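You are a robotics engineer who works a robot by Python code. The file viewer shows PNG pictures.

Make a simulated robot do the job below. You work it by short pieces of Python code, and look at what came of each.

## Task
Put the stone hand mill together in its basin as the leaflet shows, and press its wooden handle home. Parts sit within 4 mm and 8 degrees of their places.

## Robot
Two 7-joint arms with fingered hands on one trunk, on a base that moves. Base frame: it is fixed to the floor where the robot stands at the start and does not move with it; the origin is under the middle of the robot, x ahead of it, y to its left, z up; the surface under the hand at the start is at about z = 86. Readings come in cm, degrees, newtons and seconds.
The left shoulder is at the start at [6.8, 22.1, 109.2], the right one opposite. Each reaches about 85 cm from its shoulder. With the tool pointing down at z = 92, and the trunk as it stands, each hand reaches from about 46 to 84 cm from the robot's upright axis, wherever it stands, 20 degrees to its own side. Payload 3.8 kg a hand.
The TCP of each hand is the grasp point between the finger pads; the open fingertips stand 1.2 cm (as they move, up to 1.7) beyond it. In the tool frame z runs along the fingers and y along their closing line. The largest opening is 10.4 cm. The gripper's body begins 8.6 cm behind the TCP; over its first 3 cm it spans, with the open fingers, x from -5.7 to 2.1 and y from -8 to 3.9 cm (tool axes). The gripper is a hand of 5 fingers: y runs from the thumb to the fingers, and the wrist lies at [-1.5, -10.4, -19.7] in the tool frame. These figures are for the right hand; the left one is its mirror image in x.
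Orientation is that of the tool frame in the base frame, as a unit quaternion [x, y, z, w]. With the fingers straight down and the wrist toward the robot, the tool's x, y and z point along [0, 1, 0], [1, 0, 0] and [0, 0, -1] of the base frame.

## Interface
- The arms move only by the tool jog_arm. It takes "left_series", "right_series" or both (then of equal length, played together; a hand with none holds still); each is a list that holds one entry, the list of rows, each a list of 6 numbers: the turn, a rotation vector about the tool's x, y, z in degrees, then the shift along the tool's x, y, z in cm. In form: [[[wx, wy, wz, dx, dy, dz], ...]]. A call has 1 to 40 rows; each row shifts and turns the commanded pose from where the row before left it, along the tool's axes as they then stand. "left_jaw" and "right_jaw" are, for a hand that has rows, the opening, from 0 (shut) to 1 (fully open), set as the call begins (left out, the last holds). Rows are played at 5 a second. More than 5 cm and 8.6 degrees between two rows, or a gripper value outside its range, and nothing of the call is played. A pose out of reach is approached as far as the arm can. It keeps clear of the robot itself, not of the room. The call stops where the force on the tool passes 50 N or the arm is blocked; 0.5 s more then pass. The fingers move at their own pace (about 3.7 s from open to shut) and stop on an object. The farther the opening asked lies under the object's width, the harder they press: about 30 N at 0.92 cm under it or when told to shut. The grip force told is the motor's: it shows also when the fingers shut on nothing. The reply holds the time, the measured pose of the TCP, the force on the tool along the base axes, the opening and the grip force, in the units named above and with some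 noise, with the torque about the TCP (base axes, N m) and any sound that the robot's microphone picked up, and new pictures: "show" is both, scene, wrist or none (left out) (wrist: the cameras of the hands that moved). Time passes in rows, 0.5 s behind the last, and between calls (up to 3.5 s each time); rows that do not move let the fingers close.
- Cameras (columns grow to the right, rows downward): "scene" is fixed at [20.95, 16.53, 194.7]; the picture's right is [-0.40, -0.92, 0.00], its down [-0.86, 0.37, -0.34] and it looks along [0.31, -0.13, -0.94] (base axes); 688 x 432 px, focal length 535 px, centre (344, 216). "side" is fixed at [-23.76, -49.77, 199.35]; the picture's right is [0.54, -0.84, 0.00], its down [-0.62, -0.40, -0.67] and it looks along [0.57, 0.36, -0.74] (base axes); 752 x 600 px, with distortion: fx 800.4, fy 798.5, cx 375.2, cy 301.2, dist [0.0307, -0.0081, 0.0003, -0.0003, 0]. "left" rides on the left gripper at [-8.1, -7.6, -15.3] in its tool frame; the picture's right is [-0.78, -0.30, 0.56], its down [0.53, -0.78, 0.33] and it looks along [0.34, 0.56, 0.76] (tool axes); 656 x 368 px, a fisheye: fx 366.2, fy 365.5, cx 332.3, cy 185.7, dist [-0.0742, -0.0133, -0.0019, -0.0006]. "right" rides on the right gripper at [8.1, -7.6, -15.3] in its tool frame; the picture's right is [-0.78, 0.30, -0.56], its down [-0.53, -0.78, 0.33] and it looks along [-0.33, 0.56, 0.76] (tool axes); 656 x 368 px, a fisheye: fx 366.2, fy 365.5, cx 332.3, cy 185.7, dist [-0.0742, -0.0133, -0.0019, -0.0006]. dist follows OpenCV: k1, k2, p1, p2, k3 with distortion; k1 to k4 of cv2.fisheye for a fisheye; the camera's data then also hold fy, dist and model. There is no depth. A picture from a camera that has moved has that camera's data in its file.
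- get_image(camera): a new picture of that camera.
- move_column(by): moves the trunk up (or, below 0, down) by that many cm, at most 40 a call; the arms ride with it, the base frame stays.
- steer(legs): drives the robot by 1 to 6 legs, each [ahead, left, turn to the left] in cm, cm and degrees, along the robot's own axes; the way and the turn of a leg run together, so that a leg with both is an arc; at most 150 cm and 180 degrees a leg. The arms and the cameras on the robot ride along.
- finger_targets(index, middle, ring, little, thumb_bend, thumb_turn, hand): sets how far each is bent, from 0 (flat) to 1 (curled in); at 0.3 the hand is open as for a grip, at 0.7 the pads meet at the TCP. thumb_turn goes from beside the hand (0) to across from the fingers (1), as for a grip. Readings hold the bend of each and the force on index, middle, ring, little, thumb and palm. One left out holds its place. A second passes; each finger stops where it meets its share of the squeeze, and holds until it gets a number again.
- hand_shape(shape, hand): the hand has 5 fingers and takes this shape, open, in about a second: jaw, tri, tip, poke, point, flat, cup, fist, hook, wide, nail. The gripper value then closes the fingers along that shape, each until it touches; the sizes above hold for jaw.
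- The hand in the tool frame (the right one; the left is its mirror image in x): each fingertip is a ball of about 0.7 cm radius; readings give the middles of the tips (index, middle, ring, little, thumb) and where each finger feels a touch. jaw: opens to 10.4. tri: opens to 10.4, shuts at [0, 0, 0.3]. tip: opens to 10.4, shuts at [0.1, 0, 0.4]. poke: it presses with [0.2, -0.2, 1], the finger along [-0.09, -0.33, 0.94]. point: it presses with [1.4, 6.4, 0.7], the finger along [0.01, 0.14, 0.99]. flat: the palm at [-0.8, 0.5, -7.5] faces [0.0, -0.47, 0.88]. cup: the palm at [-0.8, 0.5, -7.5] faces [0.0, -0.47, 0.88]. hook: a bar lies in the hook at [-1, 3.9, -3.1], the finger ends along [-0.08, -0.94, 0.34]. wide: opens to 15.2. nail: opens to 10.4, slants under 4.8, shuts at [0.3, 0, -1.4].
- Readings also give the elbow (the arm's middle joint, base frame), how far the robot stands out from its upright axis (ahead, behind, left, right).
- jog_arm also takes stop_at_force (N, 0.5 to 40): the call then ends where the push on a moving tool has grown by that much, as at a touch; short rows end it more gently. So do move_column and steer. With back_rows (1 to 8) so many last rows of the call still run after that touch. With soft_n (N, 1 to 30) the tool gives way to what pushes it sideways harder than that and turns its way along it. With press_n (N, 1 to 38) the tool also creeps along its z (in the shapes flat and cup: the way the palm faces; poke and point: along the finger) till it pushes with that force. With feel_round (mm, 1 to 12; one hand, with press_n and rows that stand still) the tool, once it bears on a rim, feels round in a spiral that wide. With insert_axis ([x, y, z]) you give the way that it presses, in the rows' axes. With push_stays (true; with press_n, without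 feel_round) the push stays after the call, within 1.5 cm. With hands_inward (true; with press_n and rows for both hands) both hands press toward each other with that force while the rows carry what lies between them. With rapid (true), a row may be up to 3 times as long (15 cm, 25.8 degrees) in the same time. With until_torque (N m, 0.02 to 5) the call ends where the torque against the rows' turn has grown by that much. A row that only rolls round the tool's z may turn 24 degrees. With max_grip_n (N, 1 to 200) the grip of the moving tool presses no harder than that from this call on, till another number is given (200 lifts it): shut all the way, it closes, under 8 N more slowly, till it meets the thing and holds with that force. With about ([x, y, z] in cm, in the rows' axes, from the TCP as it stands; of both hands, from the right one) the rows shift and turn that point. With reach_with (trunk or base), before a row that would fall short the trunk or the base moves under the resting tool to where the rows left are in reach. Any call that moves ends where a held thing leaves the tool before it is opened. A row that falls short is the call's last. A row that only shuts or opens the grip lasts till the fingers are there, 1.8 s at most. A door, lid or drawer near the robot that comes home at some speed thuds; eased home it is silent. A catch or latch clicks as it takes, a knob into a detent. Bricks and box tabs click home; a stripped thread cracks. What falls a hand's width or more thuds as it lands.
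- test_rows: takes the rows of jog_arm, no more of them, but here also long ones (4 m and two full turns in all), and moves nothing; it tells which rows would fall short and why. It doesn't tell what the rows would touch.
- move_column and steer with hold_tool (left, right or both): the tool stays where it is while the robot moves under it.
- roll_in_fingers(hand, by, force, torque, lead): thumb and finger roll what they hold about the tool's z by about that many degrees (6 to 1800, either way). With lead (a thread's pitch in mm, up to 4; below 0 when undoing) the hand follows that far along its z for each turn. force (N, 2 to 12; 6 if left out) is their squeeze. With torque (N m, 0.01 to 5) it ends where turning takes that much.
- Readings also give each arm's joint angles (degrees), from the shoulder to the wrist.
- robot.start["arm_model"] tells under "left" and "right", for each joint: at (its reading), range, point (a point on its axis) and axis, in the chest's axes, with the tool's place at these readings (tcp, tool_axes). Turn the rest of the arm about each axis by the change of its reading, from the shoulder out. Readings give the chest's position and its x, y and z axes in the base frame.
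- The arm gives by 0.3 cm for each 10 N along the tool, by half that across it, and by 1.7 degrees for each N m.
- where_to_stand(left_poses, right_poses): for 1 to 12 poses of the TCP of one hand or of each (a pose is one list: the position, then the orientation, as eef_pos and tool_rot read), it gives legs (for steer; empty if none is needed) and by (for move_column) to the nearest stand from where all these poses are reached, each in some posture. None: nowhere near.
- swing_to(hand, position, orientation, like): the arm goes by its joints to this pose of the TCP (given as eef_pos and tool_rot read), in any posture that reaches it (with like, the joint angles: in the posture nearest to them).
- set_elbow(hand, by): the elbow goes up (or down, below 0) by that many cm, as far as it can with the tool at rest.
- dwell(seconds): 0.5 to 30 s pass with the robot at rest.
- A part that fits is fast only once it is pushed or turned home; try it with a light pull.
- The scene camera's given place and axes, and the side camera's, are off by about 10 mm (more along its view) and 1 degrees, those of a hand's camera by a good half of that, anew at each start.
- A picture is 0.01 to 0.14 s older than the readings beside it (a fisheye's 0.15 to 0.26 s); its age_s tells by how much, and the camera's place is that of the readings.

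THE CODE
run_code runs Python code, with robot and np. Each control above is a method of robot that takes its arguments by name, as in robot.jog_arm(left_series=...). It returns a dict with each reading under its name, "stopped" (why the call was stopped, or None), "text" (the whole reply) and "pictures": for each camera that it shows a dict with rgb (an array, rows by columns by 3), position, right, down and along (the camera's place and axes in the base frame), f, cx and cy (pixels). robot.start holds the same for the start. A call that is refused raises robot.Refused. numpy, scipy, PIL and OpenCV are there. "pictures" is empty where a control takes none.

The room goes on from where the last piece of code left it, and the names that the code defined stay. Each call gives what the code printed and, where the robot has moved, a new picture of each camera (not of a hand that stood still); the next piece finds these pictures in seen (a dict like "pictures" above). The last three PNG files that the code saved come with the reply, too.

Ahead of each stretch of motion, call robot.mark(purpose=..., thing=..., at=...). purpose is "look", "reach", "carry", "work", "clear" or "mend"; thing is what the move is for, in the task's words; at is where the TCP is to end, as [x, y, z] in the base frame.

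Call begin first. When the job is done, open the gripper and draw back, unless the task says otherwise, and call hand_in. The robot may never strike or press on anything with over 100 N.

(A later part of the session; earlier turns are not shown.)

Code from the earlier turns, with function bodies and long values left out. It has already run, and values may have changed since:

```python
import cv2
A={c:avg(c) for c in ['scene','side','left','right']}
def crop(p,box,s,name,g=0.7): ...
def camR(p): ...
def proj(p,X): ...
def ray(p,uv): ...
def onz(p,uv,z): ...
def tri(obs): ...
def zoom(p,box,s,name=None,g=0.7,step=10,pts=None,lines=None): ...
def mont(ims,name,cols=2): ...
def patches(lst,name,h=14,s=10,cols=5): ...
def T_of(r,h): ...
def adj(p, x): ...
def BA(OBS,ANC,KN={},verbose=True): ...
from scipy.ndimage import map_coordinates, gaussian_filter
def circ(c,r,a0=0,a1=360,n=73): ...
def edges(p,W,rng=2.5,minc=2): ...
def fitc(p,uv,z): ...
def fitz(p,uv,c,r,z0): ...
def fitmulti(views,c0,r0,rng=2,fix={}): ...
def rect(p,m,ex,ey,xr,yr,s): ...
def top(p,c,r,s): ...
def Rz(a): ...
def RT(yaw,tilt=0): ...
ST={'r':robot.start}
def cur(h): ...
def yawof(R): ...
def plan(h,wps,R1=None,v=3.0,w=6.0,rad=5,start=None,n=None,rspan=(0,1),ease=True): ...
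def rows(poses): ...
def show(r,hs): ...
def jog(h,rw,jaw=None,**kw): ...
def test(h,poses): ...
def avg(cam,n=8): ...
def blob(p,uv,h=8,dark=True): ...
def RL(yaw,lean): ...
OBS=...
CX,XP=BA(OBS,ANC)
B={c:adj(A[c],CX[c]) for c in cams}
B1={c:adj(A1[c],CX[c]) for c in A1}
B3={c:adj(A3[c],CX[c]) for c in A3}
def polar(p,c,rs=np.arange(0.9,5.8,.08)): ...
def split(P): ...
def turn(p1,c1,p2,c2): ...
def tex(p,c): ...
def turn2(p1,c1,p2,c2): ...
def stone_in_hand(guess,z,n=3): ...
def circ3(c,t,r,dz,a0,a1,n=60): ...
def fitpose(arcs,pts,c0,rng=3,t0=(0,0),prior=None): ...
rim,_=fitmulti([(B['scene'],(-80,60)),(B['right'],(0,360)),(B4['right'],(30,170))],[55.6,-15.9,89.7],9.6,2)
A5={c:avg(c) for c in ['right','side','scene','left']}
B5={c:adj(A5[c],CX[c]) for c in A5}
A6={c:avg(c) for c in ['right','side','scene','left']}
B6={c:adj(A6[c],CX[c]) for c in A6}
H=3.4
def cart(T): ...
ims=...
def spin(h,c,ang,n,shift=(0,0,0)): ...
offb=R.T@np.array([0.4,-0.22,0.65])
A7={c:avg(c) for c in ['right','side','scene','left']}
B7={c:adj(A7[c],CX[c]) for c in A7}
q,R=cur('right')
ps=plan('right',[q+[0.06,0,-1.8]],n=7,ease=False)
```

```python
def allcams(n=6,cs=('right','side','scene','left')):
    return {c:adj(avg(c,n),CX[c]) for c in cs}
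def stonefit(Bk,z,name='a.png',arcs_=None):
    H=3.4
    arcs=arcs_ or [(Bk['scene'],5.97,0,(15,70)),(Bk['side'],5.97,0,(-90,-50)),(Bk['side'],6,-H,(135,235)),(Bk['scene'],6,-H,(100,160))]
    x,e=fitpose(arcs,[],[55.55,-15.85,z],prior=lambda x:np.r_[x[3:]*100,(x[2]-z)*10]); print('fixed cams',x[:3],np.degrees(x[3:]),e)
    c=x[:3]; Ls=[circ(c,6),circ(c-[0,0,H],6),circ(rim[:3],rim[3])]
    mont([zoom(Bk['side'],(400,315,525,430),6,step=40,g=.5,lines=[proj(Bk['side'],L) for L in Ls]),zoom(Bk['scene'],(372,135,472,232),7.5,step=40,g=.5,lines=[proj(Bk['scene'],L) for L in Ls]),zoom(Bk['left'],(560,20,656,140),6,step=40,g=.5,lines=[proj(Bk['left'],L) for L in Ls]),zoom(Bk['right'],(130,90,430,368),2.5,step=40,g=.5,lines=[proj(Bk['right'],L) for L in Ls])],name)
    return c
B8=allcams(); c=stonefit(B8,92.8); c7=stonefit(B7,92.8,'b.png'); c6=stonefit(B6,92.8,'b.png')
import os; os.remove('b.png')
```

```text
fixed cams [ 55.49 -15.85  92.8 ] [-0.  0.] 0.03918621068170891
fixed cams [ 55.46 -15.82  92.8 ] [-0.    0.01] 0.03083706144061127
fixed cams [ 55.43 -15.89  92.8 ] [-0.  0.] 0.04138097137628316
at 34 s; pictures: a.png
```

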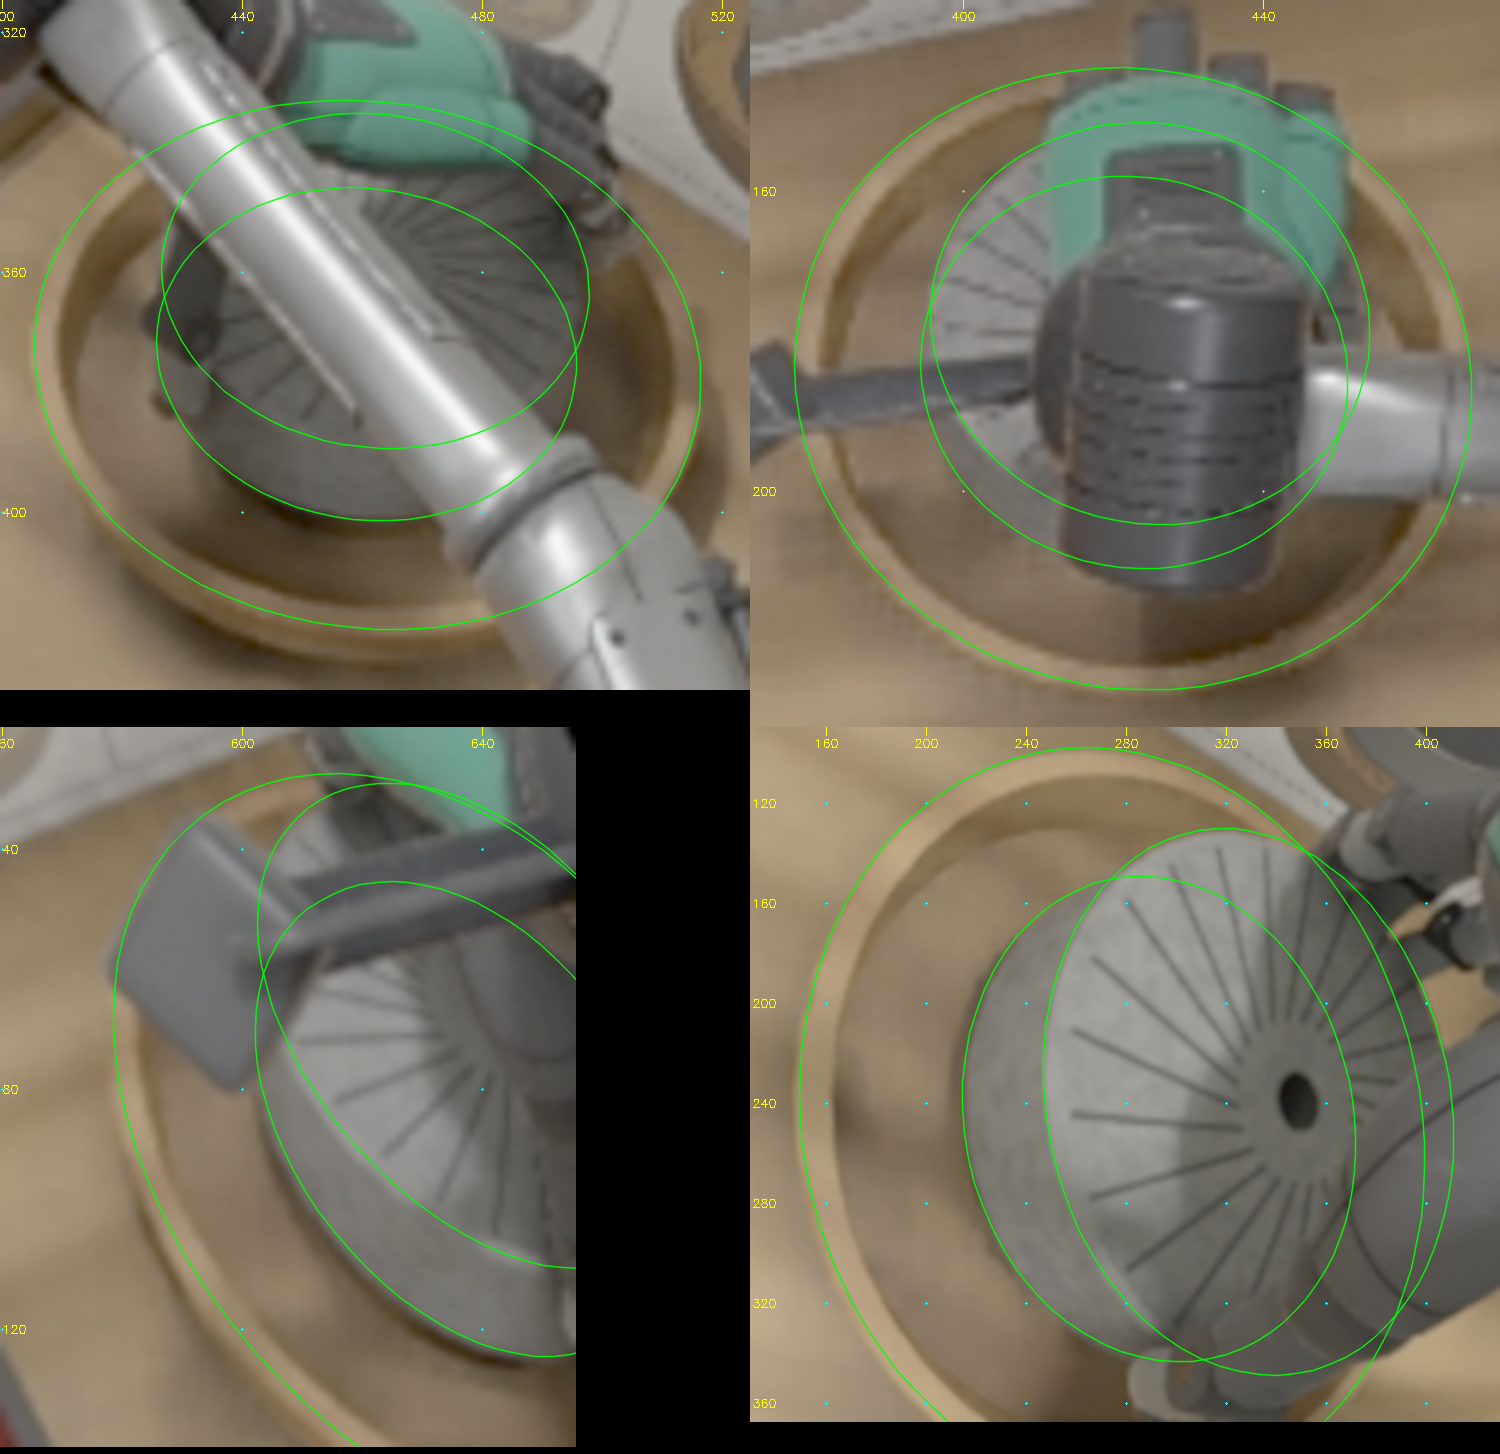

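```python
q,R=cur('right'); z0=q[2]
for k in range(2):
    q,R=cur('right')
    r=jog('right',rows(spin('right',q+R@offb,-15,8,(0.05,0,0) if k==0 else (0,0,0))),until_torque=0.25,press_n=3,insert_axis=(R.T@[0,0,-1]).tolist())
    if r['stopped'] or cur('right')[0][2]<z0-0.6: break
B9=allcams(); c=stonefit(B9,92.8 if cur('right')[0][2]>z0-0.6 else 91.6)
```

```text
t 35.6 stopped: None
right [ 55.37 -15.4   91.83] yaw -39.3 z [-0.113, -0.129, -0.985] F [-0.1, -0.1, -7.7] T [0.01, 0.0, 0.2] w 11.55 g 20.9 ff [14.6, 5.4, 6.9, 0.0, 27.4, 0.1]
   right_touch [[0.71, 6.06, -0.9], [-1.06, 6.24, -0.06], [-2.63, 5.78, -0.17], None, [-0.1, -5.67, -0.88]]
   right joints allow a turn about the tool's z of [90.0, -80.0]
t 37.6 stopped: None
right [ 55.48 -15.48  91.76] yaw -54.5 z [-0.144, -0.098, -0.985] F [-0.4, -0.2, -9.2] T [0.03, -0.02, 0.16] w 11.53 g 21.3 ff [14.1, 5.0, 6.2, 0.0, 25.3, 0.0]
   right_touch [[0.59, 6.07, -0.86], [-1.21, 6.11, 0.0], [-2.61, 5.73, -0.2], None, [0.07, -5.79, -0.91]]
   right joints allow a turn about the tool's z of [70.0, -90.0]
fixed cams [ 55.34 -15.71  92.8 ] [-0. -0.] 0.031095776619149973
at 38 s; pictures: scene, right, side, a.png
```

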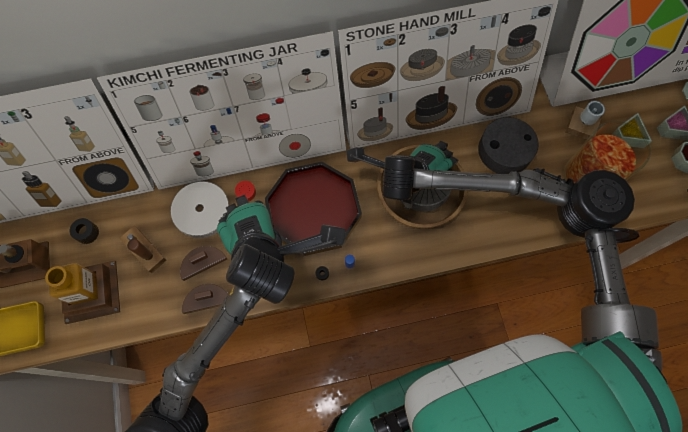

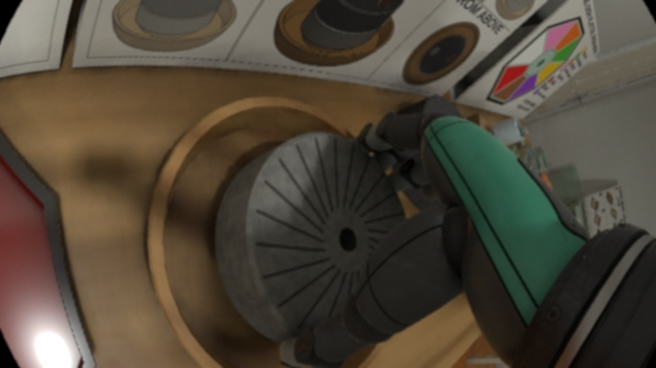

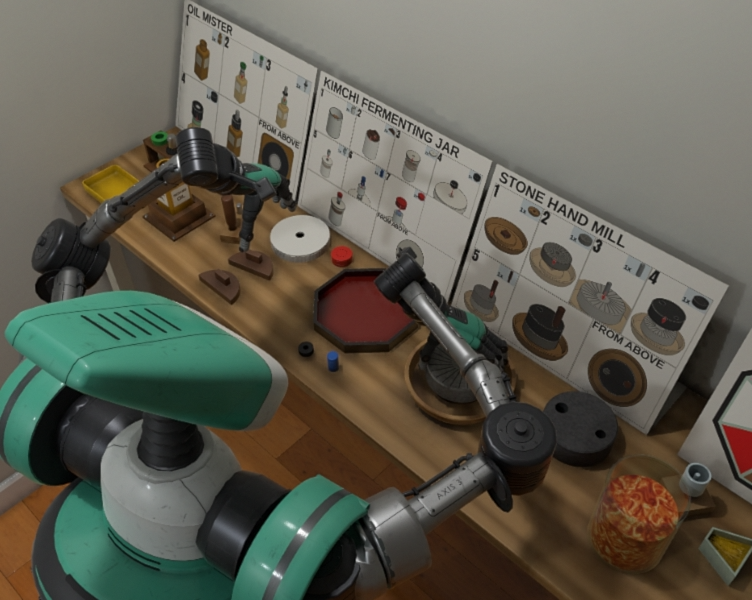

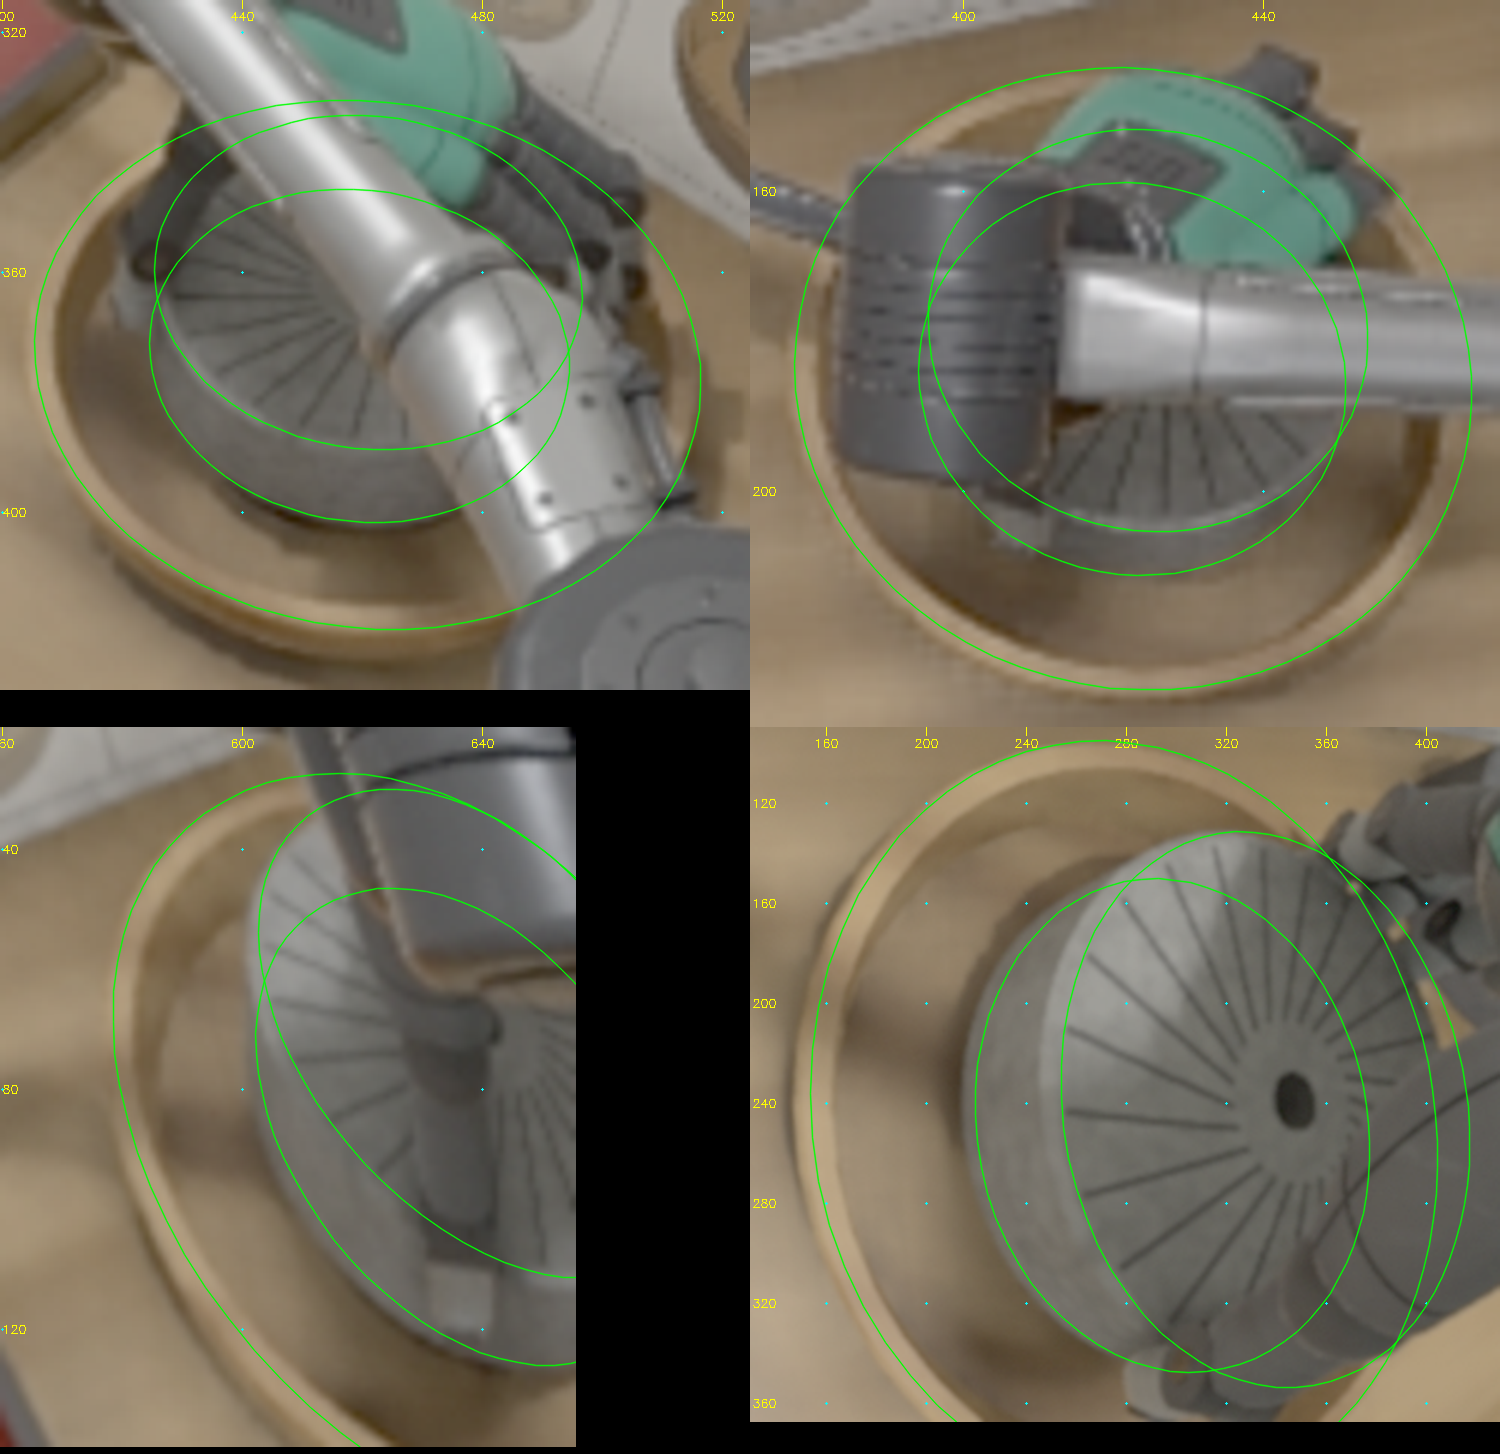

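```python
def ringprof(p,c,r):
    uv=proj(p,circ(c,r,0,360,361)[:-1]); a=p['rgbf']
    v=np.array([map_coordinates(a[:,:,k],[uv[:,1],uv[:,0]],order=1,cval=0) for k in range(3)]).T; return v
def enh(p,c,r=11,s=22):
    a=top(p,c,r,s).astype(float); m=np.median(a); return np.uint8(np.clip((a-m)*2.4+128,0,255))
cc=[55.55,-15.85,87.2]
mont([enh(B['scene'],cc),enh(B8['scene'],cc),enh(B9['scene'],cc),enh(B['side'],cc),enh(B8['side'],cc),enh(B9['side'],cc),enh(B['right'],cc),enh(B8['right'],cc),enh(B9['right'],cc)],'a.png',3)
```

```text
at 38 s; pictures: a.png
```

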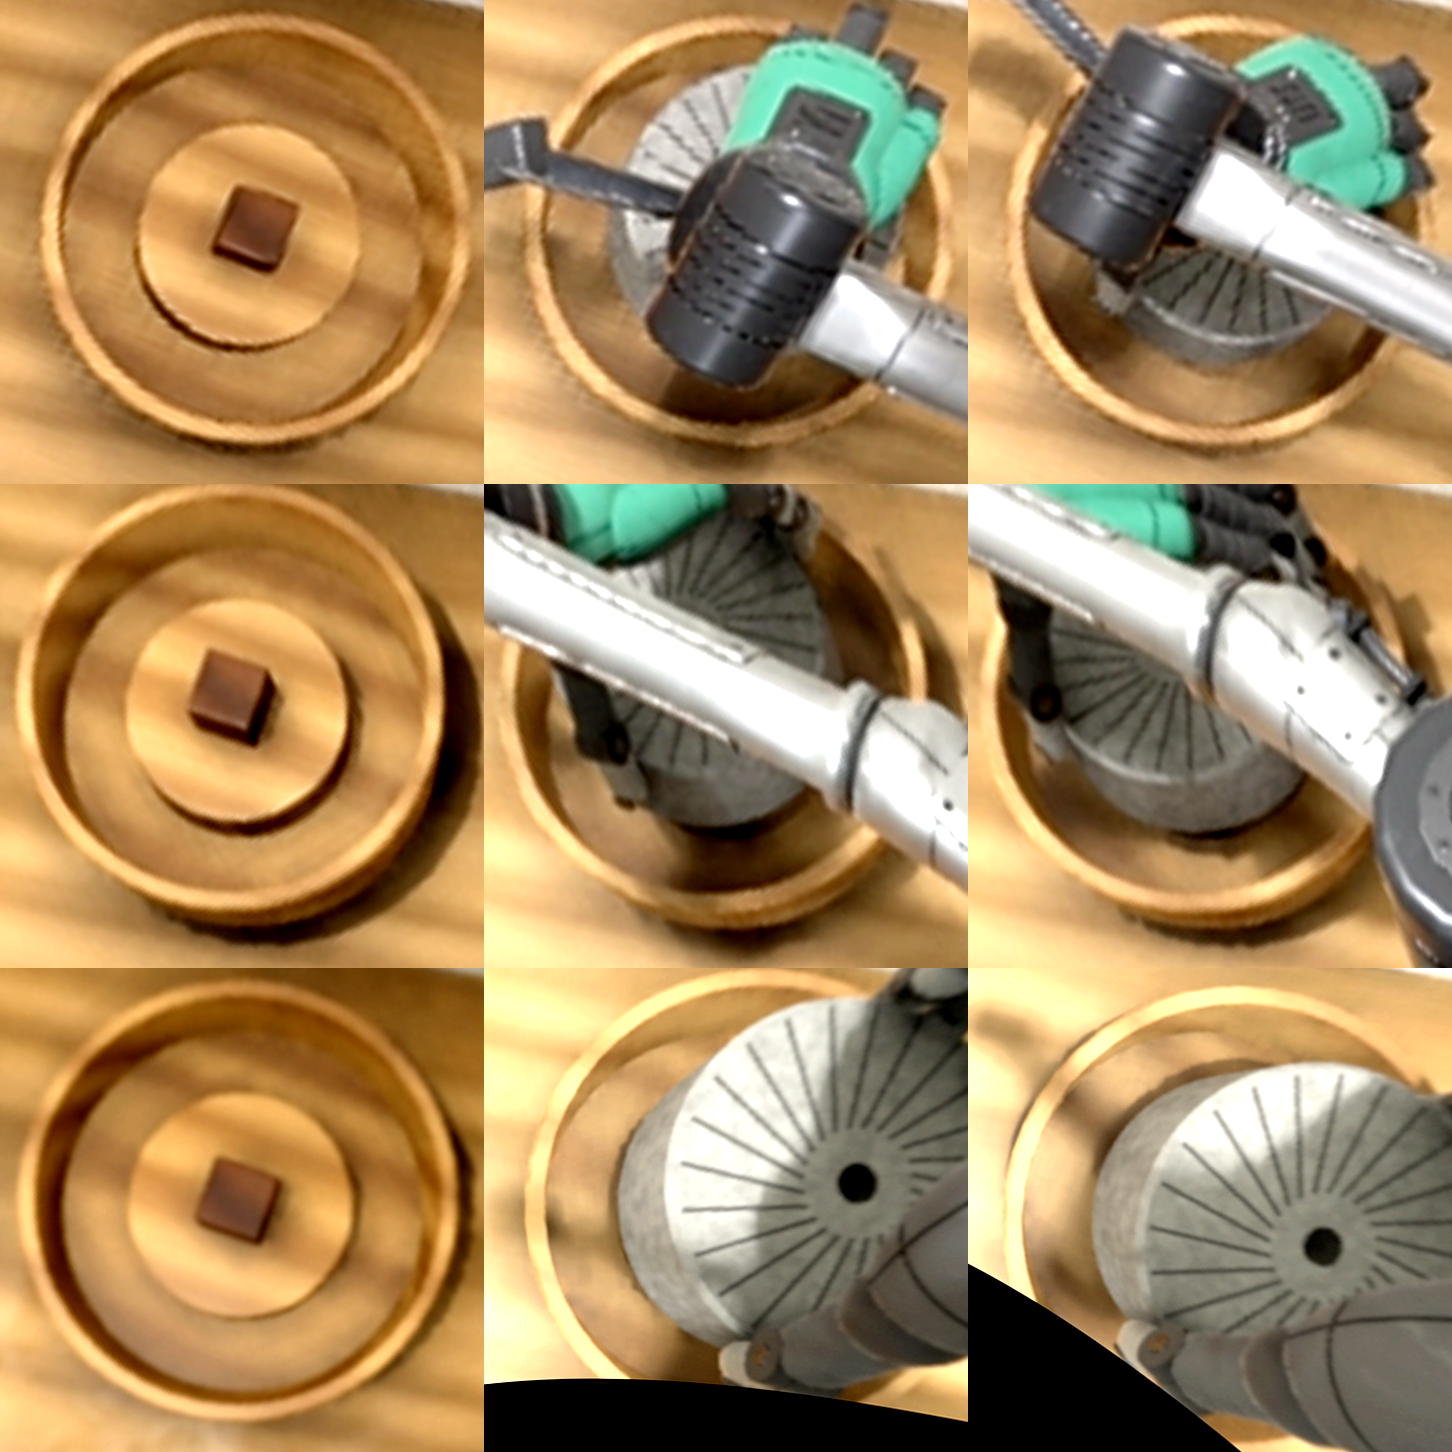

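```python
def chroma(p,c):
    out=[]
    for r,z in [(9.2,89.25),(8.0,86.8),(7.5,86.8),(7.0,86.8)]:
        v=ringprof(p,[c[0],c[1],z],r)+1e-3; ch=np.log(v[:,0]/v[:,1]); ok=(np.log(v[:,0]/v[:,2])>0.55)&(v[:,0]>25)
        ok=gaussian_filter(ok*1.,2,mode='wrap')>.97
        f=lambda s:gaussian_filter(ch*ok,s,mode='wrap')/(gaussian_filter(ok*1.,s,mode='wrap')+1e-6)
        out.append((f(1.5)-f(14))*ok)
    return np.array(out)
def basinturn(p,c):
    ref=chroma(B['scene'],rim[:2])+chroma(B['right'],rim[:2]); a=chroma(p,c); m=a!=0
    sc=[(np.roll(ref,s,1)*a).sum()/np.sqrt(((np.roll(ref,s,1)*m)**2).sum()*(a*a).sum()) for s in range(-60,61)]
    return int(np.argmax(sc))-60,round(max(sc),2)
for nm,Bk in [('1',B1),('6',B6),('7',B7),('8',B8),('9',B9)]: print(nm,[(c,basinturn(Bk[c],rim[:2])) for c in Bk])
```

```text
1 [('right', (1, np.float64(0.85))), ('side', (0, np.float64(0.82))), ('scene', (0, np.float64(0.97)))]
6 [('right', (0, np.float64(0.61))), ('side', (-1, np.float64(0.27))), ('scene', (0, np.float64(0.74))), ('left', (1, np.float64(0.77)))]
7 [('right', (-1, np.float64(0.7))), ('side', (-39, np.float64(0.38))), ('scene', (0, np.float64(0.62))), ('left', (0, np.float64(0.76)))]
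8 [('right', (0, np.float64(0.71))), ('side', (-38, np.float64(0.41))), ('scene', (0, np.float64(0.67))), ('left', (1, np.float64(0.75)))]
9 [('right', (-18, np.float64(0.7))), ('side', (-20, np.float64(0.64))), ('scene', (-21, np.float64(0.62))), ('left', (-17, np.float64(0.71)))]
at 38 s; pictures: none, as the robot has not moved
```

```python
q,R=cur('right')
robot.mark(purpose='carry',thing='grooved lower stone',at=(q-[0,0,1.0]).tolist())
ps=spin('right',q+R@offb,3.5,2)
ps+=plan('right',[ps[-1][0]+[0,0,-1.5]],start=ps[-1],n=6,ease=False)[1:]
r=jog('right',rows(ps),stop_at_force=10); print(cur('right')[0]-q)
B10=allcams(); c=stonefit(B10,cur('right')[0][2]+0.8)
```

```text
t 39.8 stopped: stopped in row 8 (right hand): the force on the tool changed by as much as was asked; the commanded pose now lies on the row's line, as far along as the tool got
right [ 55.41 -15.43  90.94] yaw -51.3 z [-0.137, -0.116, -0.984] F [1.2, 0.2, -6.1] T [-0.11, 0.0, -0.03] w 11.64 g 21.4 ff [14.7, 5.1, 6.4, 0.0, 25.6, 0.0]
   right_touch [[0.61, 6.07, -0.94], [-1.11, 6.11, 0.09], [-2.6, 5.67, -0.16], None, [0.04, -5.69, -0.82]]
   right joints allow a turn about the tool's z of [80.0, -90.0]
   stopped in row 8 (right hand) the force on the tool changed by as much as was asked; the commanded pose now lies on the row's line, as far along as the tool got
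[-0.07  0.05 -0.82]
fixed cams [ 55.59 -15.74  91.74] [-0.  0.] 0.03410144955136296
at 40 s; pictures: scene, right, side, a.png
```

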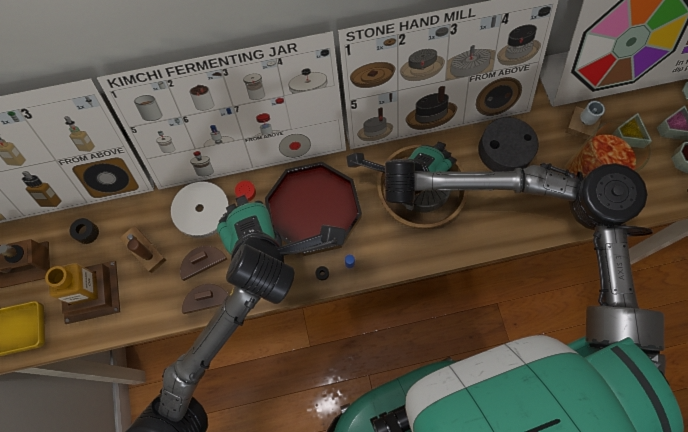

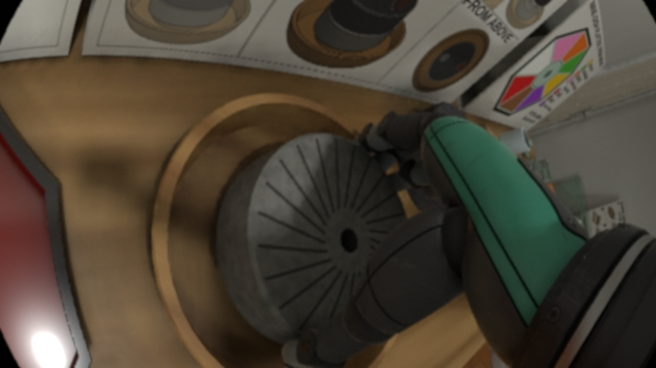

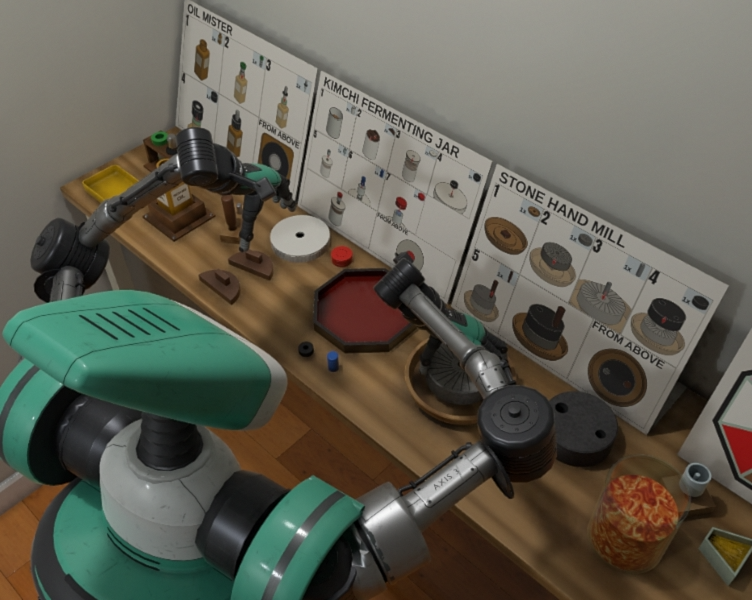

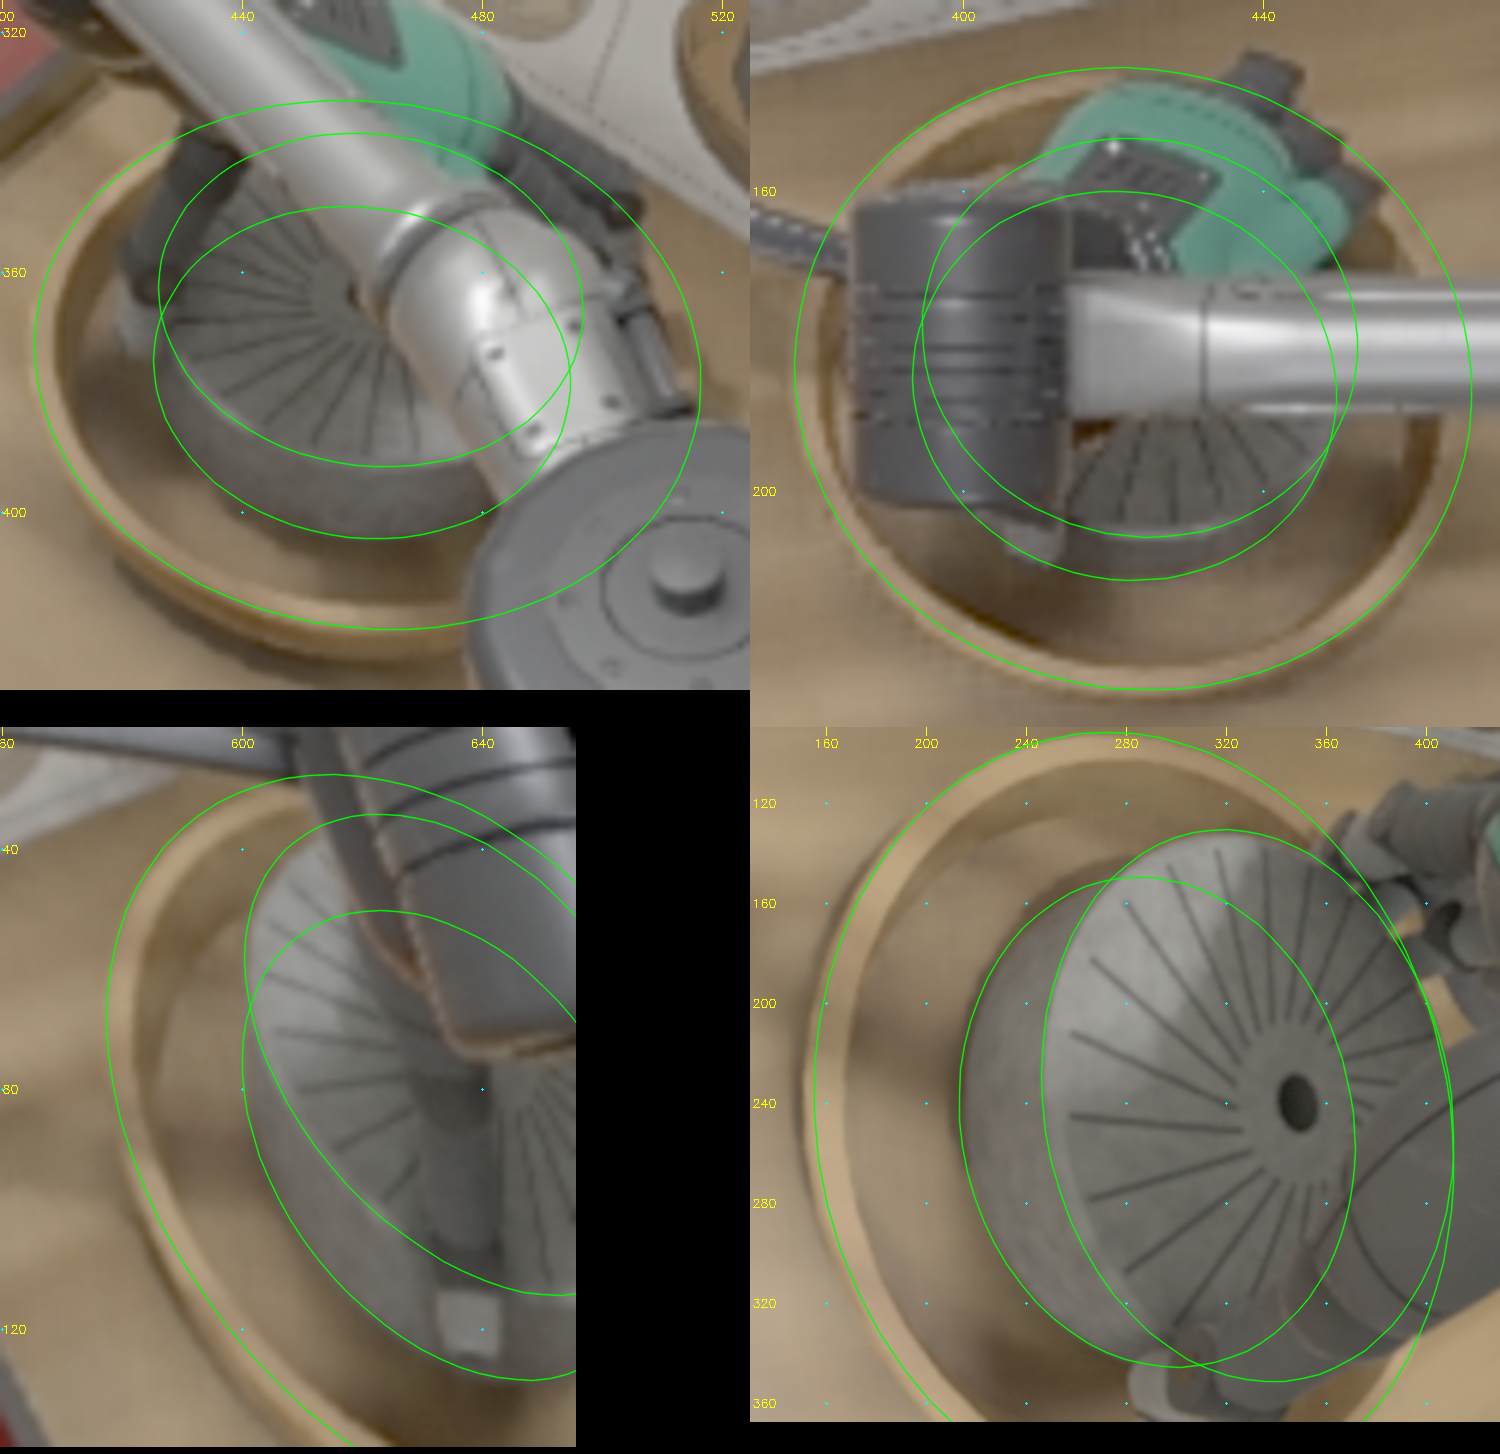

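```python
run,_=fitmulti([(B['scene'],(-60,250)),(B['right'],(-90,200)),(B1['side'],(-130,110)),(B1['right'],(-30,150))],[56.4,-36.9,90.6],5.95); print('run',run,_)
Rr=RL(-11,-8)
hov=np.array([run[0],run[1],97.0])+RT(-11)@[0.05,-0.3,0]
robot.mark(purpose='clear',thing='grooved lower stone',at=hov.tolist())
q,R=cur('right')
ps=plan('right',[q+[0,0,7],hov+[0,6,1],hov],Rr,v=2.5,rad=4,rspan=(0.15,0.95))
r=jog('right',[[0]*6]+rows(ps),jaw=0.92)
B11=allcams(8)
u_=[(B11['scene'],blob(B11['scene'],proj(B11['scene'],[55.55,-15.8,91.6])[0],5)),(B11['side'],blob(B11['side'],proj(B11['side'],[55.55,-15.8,91.6])[0],7))]
print(u_[0][1],u_[1][1],tri(u_)); print([(c,basinturn(B11[c],rim[:2])) for c in B11])
c=stonefit(B11,91.6)
```

```text
run [ 56.48 -37.08  90.51   6.01] 0.042225485881729696
t 45.4 stopped: None
right [ 56.36 -37.13  96.74] yaw -11.1 z [-0.027, -0.128, -0.991] F [-0.7, 0.0, -0.7] T [-0.04, -0.02, 0.0] w 14.09 g 0.0 ff [0.0, 0.0, 0.1, 0.0, 0.1, 0.0]
   right joints allow a turn about the tool's z of [140.0, -20.0]
[423.72 179.19] [461.12 363.7 ] (array([ 55.52, -15.75,  91.83]), [array([ 0., -0.]), array([-0.,  0.])])
[('right', (-20, np.float64(0.55))), ('side', (-20, np.float64(0.71))), ('scene', (-20, np.float64(0.82))), ('left', (-19, np.float64(0.88)))]
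fixed cams [ 55.58 -15.75  91.61] [-0.01  0.  ] 0.03182802276349039
at 45 s; pictures: scene, right, side, a.png
```

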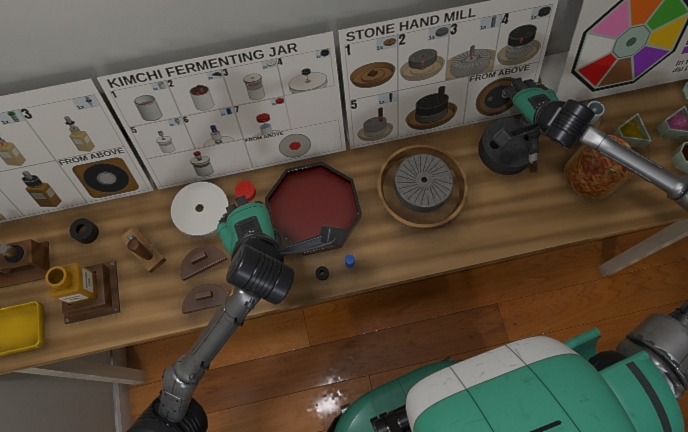

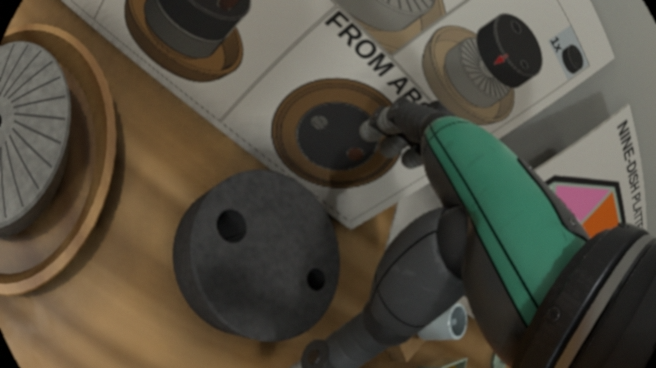

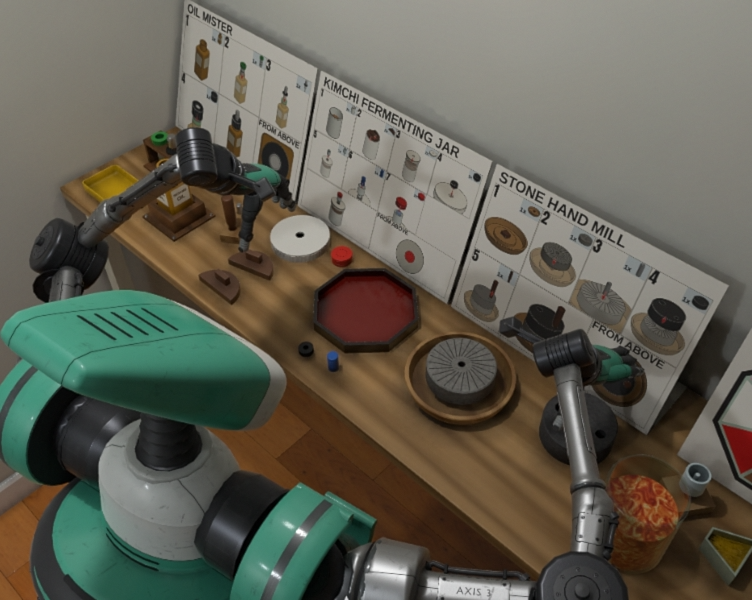

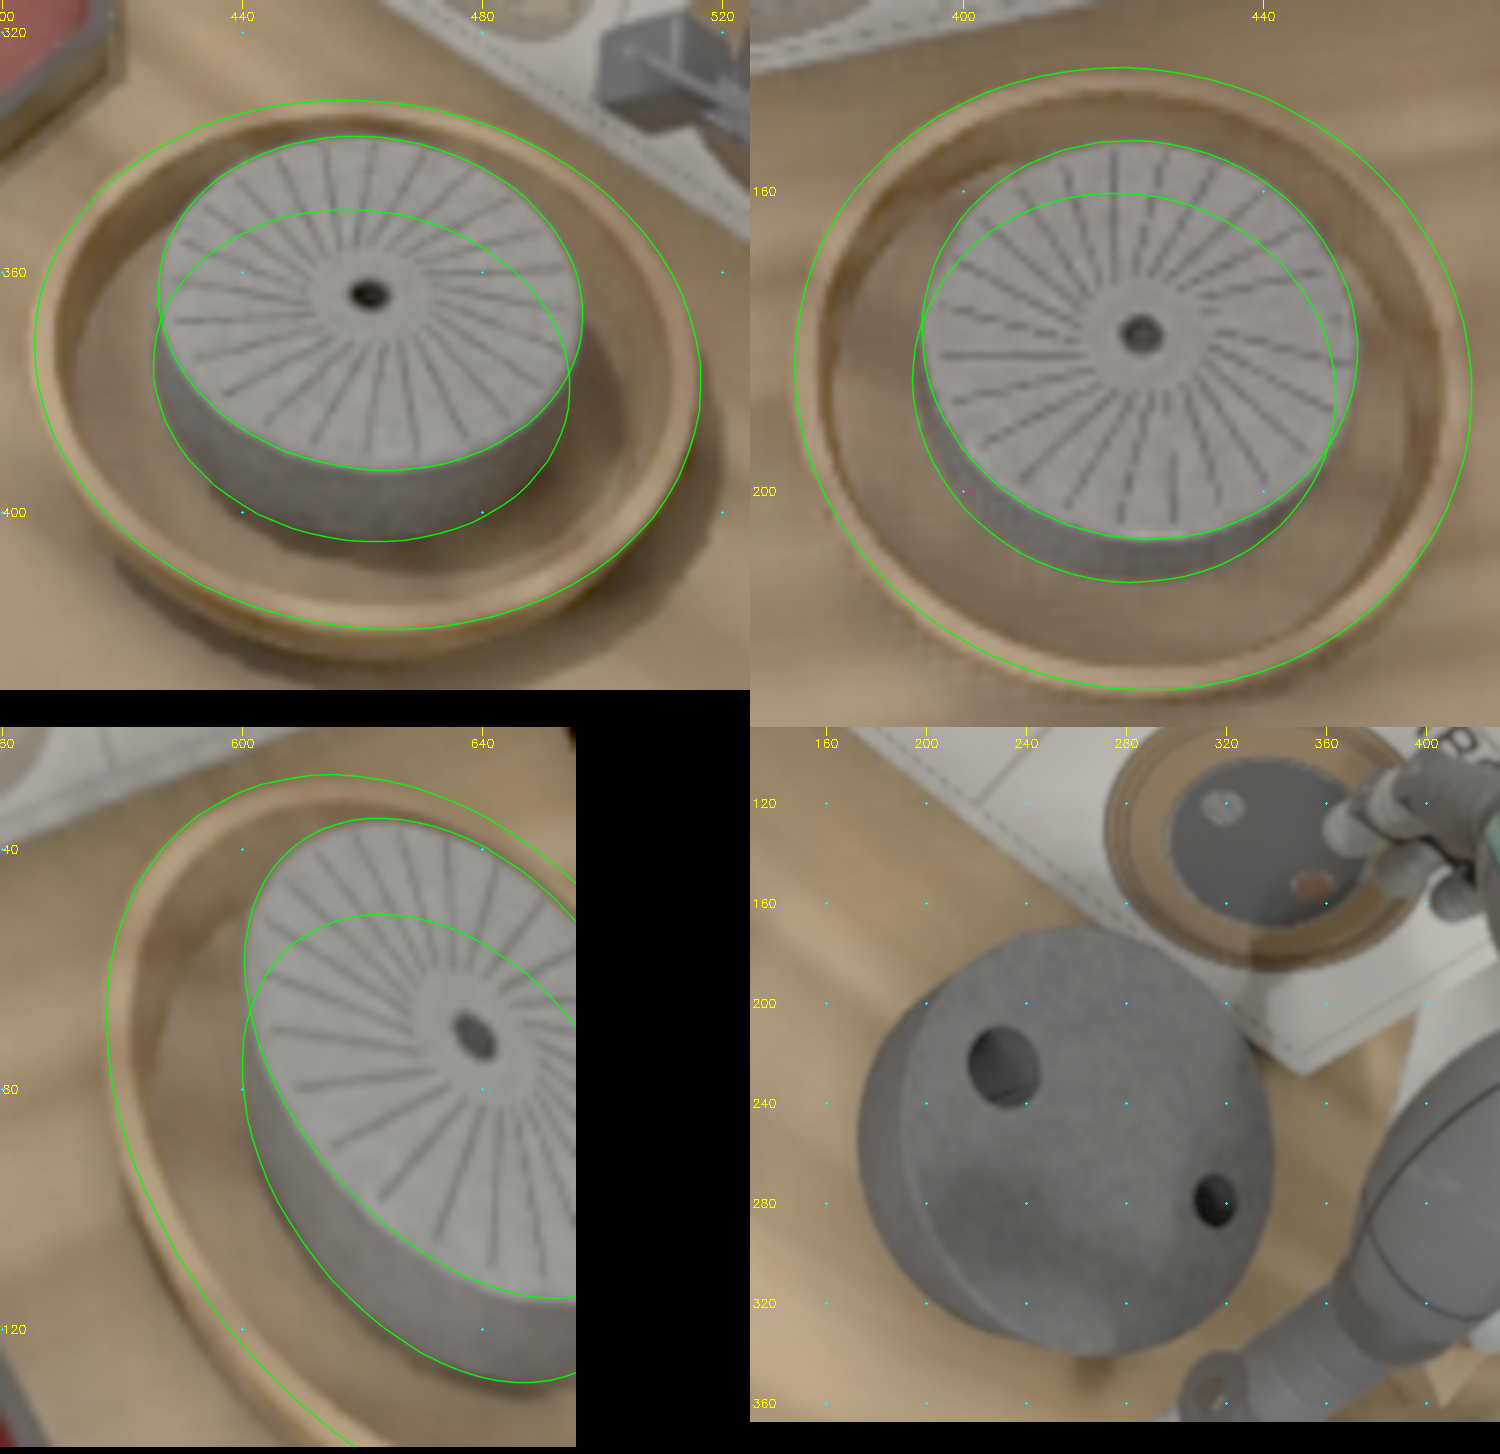

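```python
OBS+=[('bed3','scene',A['scene'],u_[0][1]),('bed3','side',A['side'],u_[1][1])]
Rp=RT(-28)
g_pin=np.array([XP['pin'][0],XP['pin'][1],89.55])
ps=plan('left',[g_pin+[-2,-3,14],g_pin+[0,0,9.3]],Rp,v=3.3,rad=4,rspan=(0,0.9))
print(test('left',ps+[(g_pin,Rp)]))
robot.mark(purpose='reach',thing='metal pivot pin',at=g_pin.tolist())
r=robot.hand_shape(shape='tri',hand='left'); ST['r']=r; print(r['left_fingertips'])
r=jog('left',rows(ps),jaw=0.3); print(r['left_fingertips'],r['left_joint angles'],r['left_elbow'],r['chest position'])
A12={c:avg(c) for c in ['left','side','scene']}; B12={c:adj(A12[c],CX[c]) for c in A12}
zoom(A12['left'],(260,140,520,368),5,'a.png',step=20,g=.6,pts=proj(B12['left'],[XP[k] for k in ['pin','hdl','lid']]))
```

```text
every row is in reach
left fingertips at the last pose, as now bent (base frame): [[73.7, 41.1, 89.5], [74.6, 42.6, 89.4], [75.5, 44.0, 89.8], [75.9, 45.5, 91.7], [63.7, 47.1, 89.6]]
[[-0.79, 5.84, 0.29], [0.86, 5.85, 0.49], [2.64, -0.69, -5.2], [3.7, -0.97, -5.67], [-0.03, -5.82, 0.12]]
t 49.9 stopped: None
left [68.95 44.38 99.03] yaw -27.7 z [0.003, 0.002, -1.0] F [-0.1, 0.3, -0.1] T [0.0, 0.02, 0.01] w 3.16 g 0.1 ff [0.0, 0.1, 0.0, 0.1, 0.1, 0.0]
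   left joints allow a turn about the tool's z of [0.0, -110.0]
[[-0.79, 2.16, 0.43], [0.9, 2.27, 0.4], [2.53, -0.7, -5.51], [3.57, -0.84, -6.23], [-0.05, -2.38, 0.26]] [98.5, 39.8, -44.3, 30.9, 74.9, -81.0, -42.4] [30.47, 39.48, 110.32] [2.92, 0.03, 110.19]
at 50 s; pictures: scene, left, side, a.png
```

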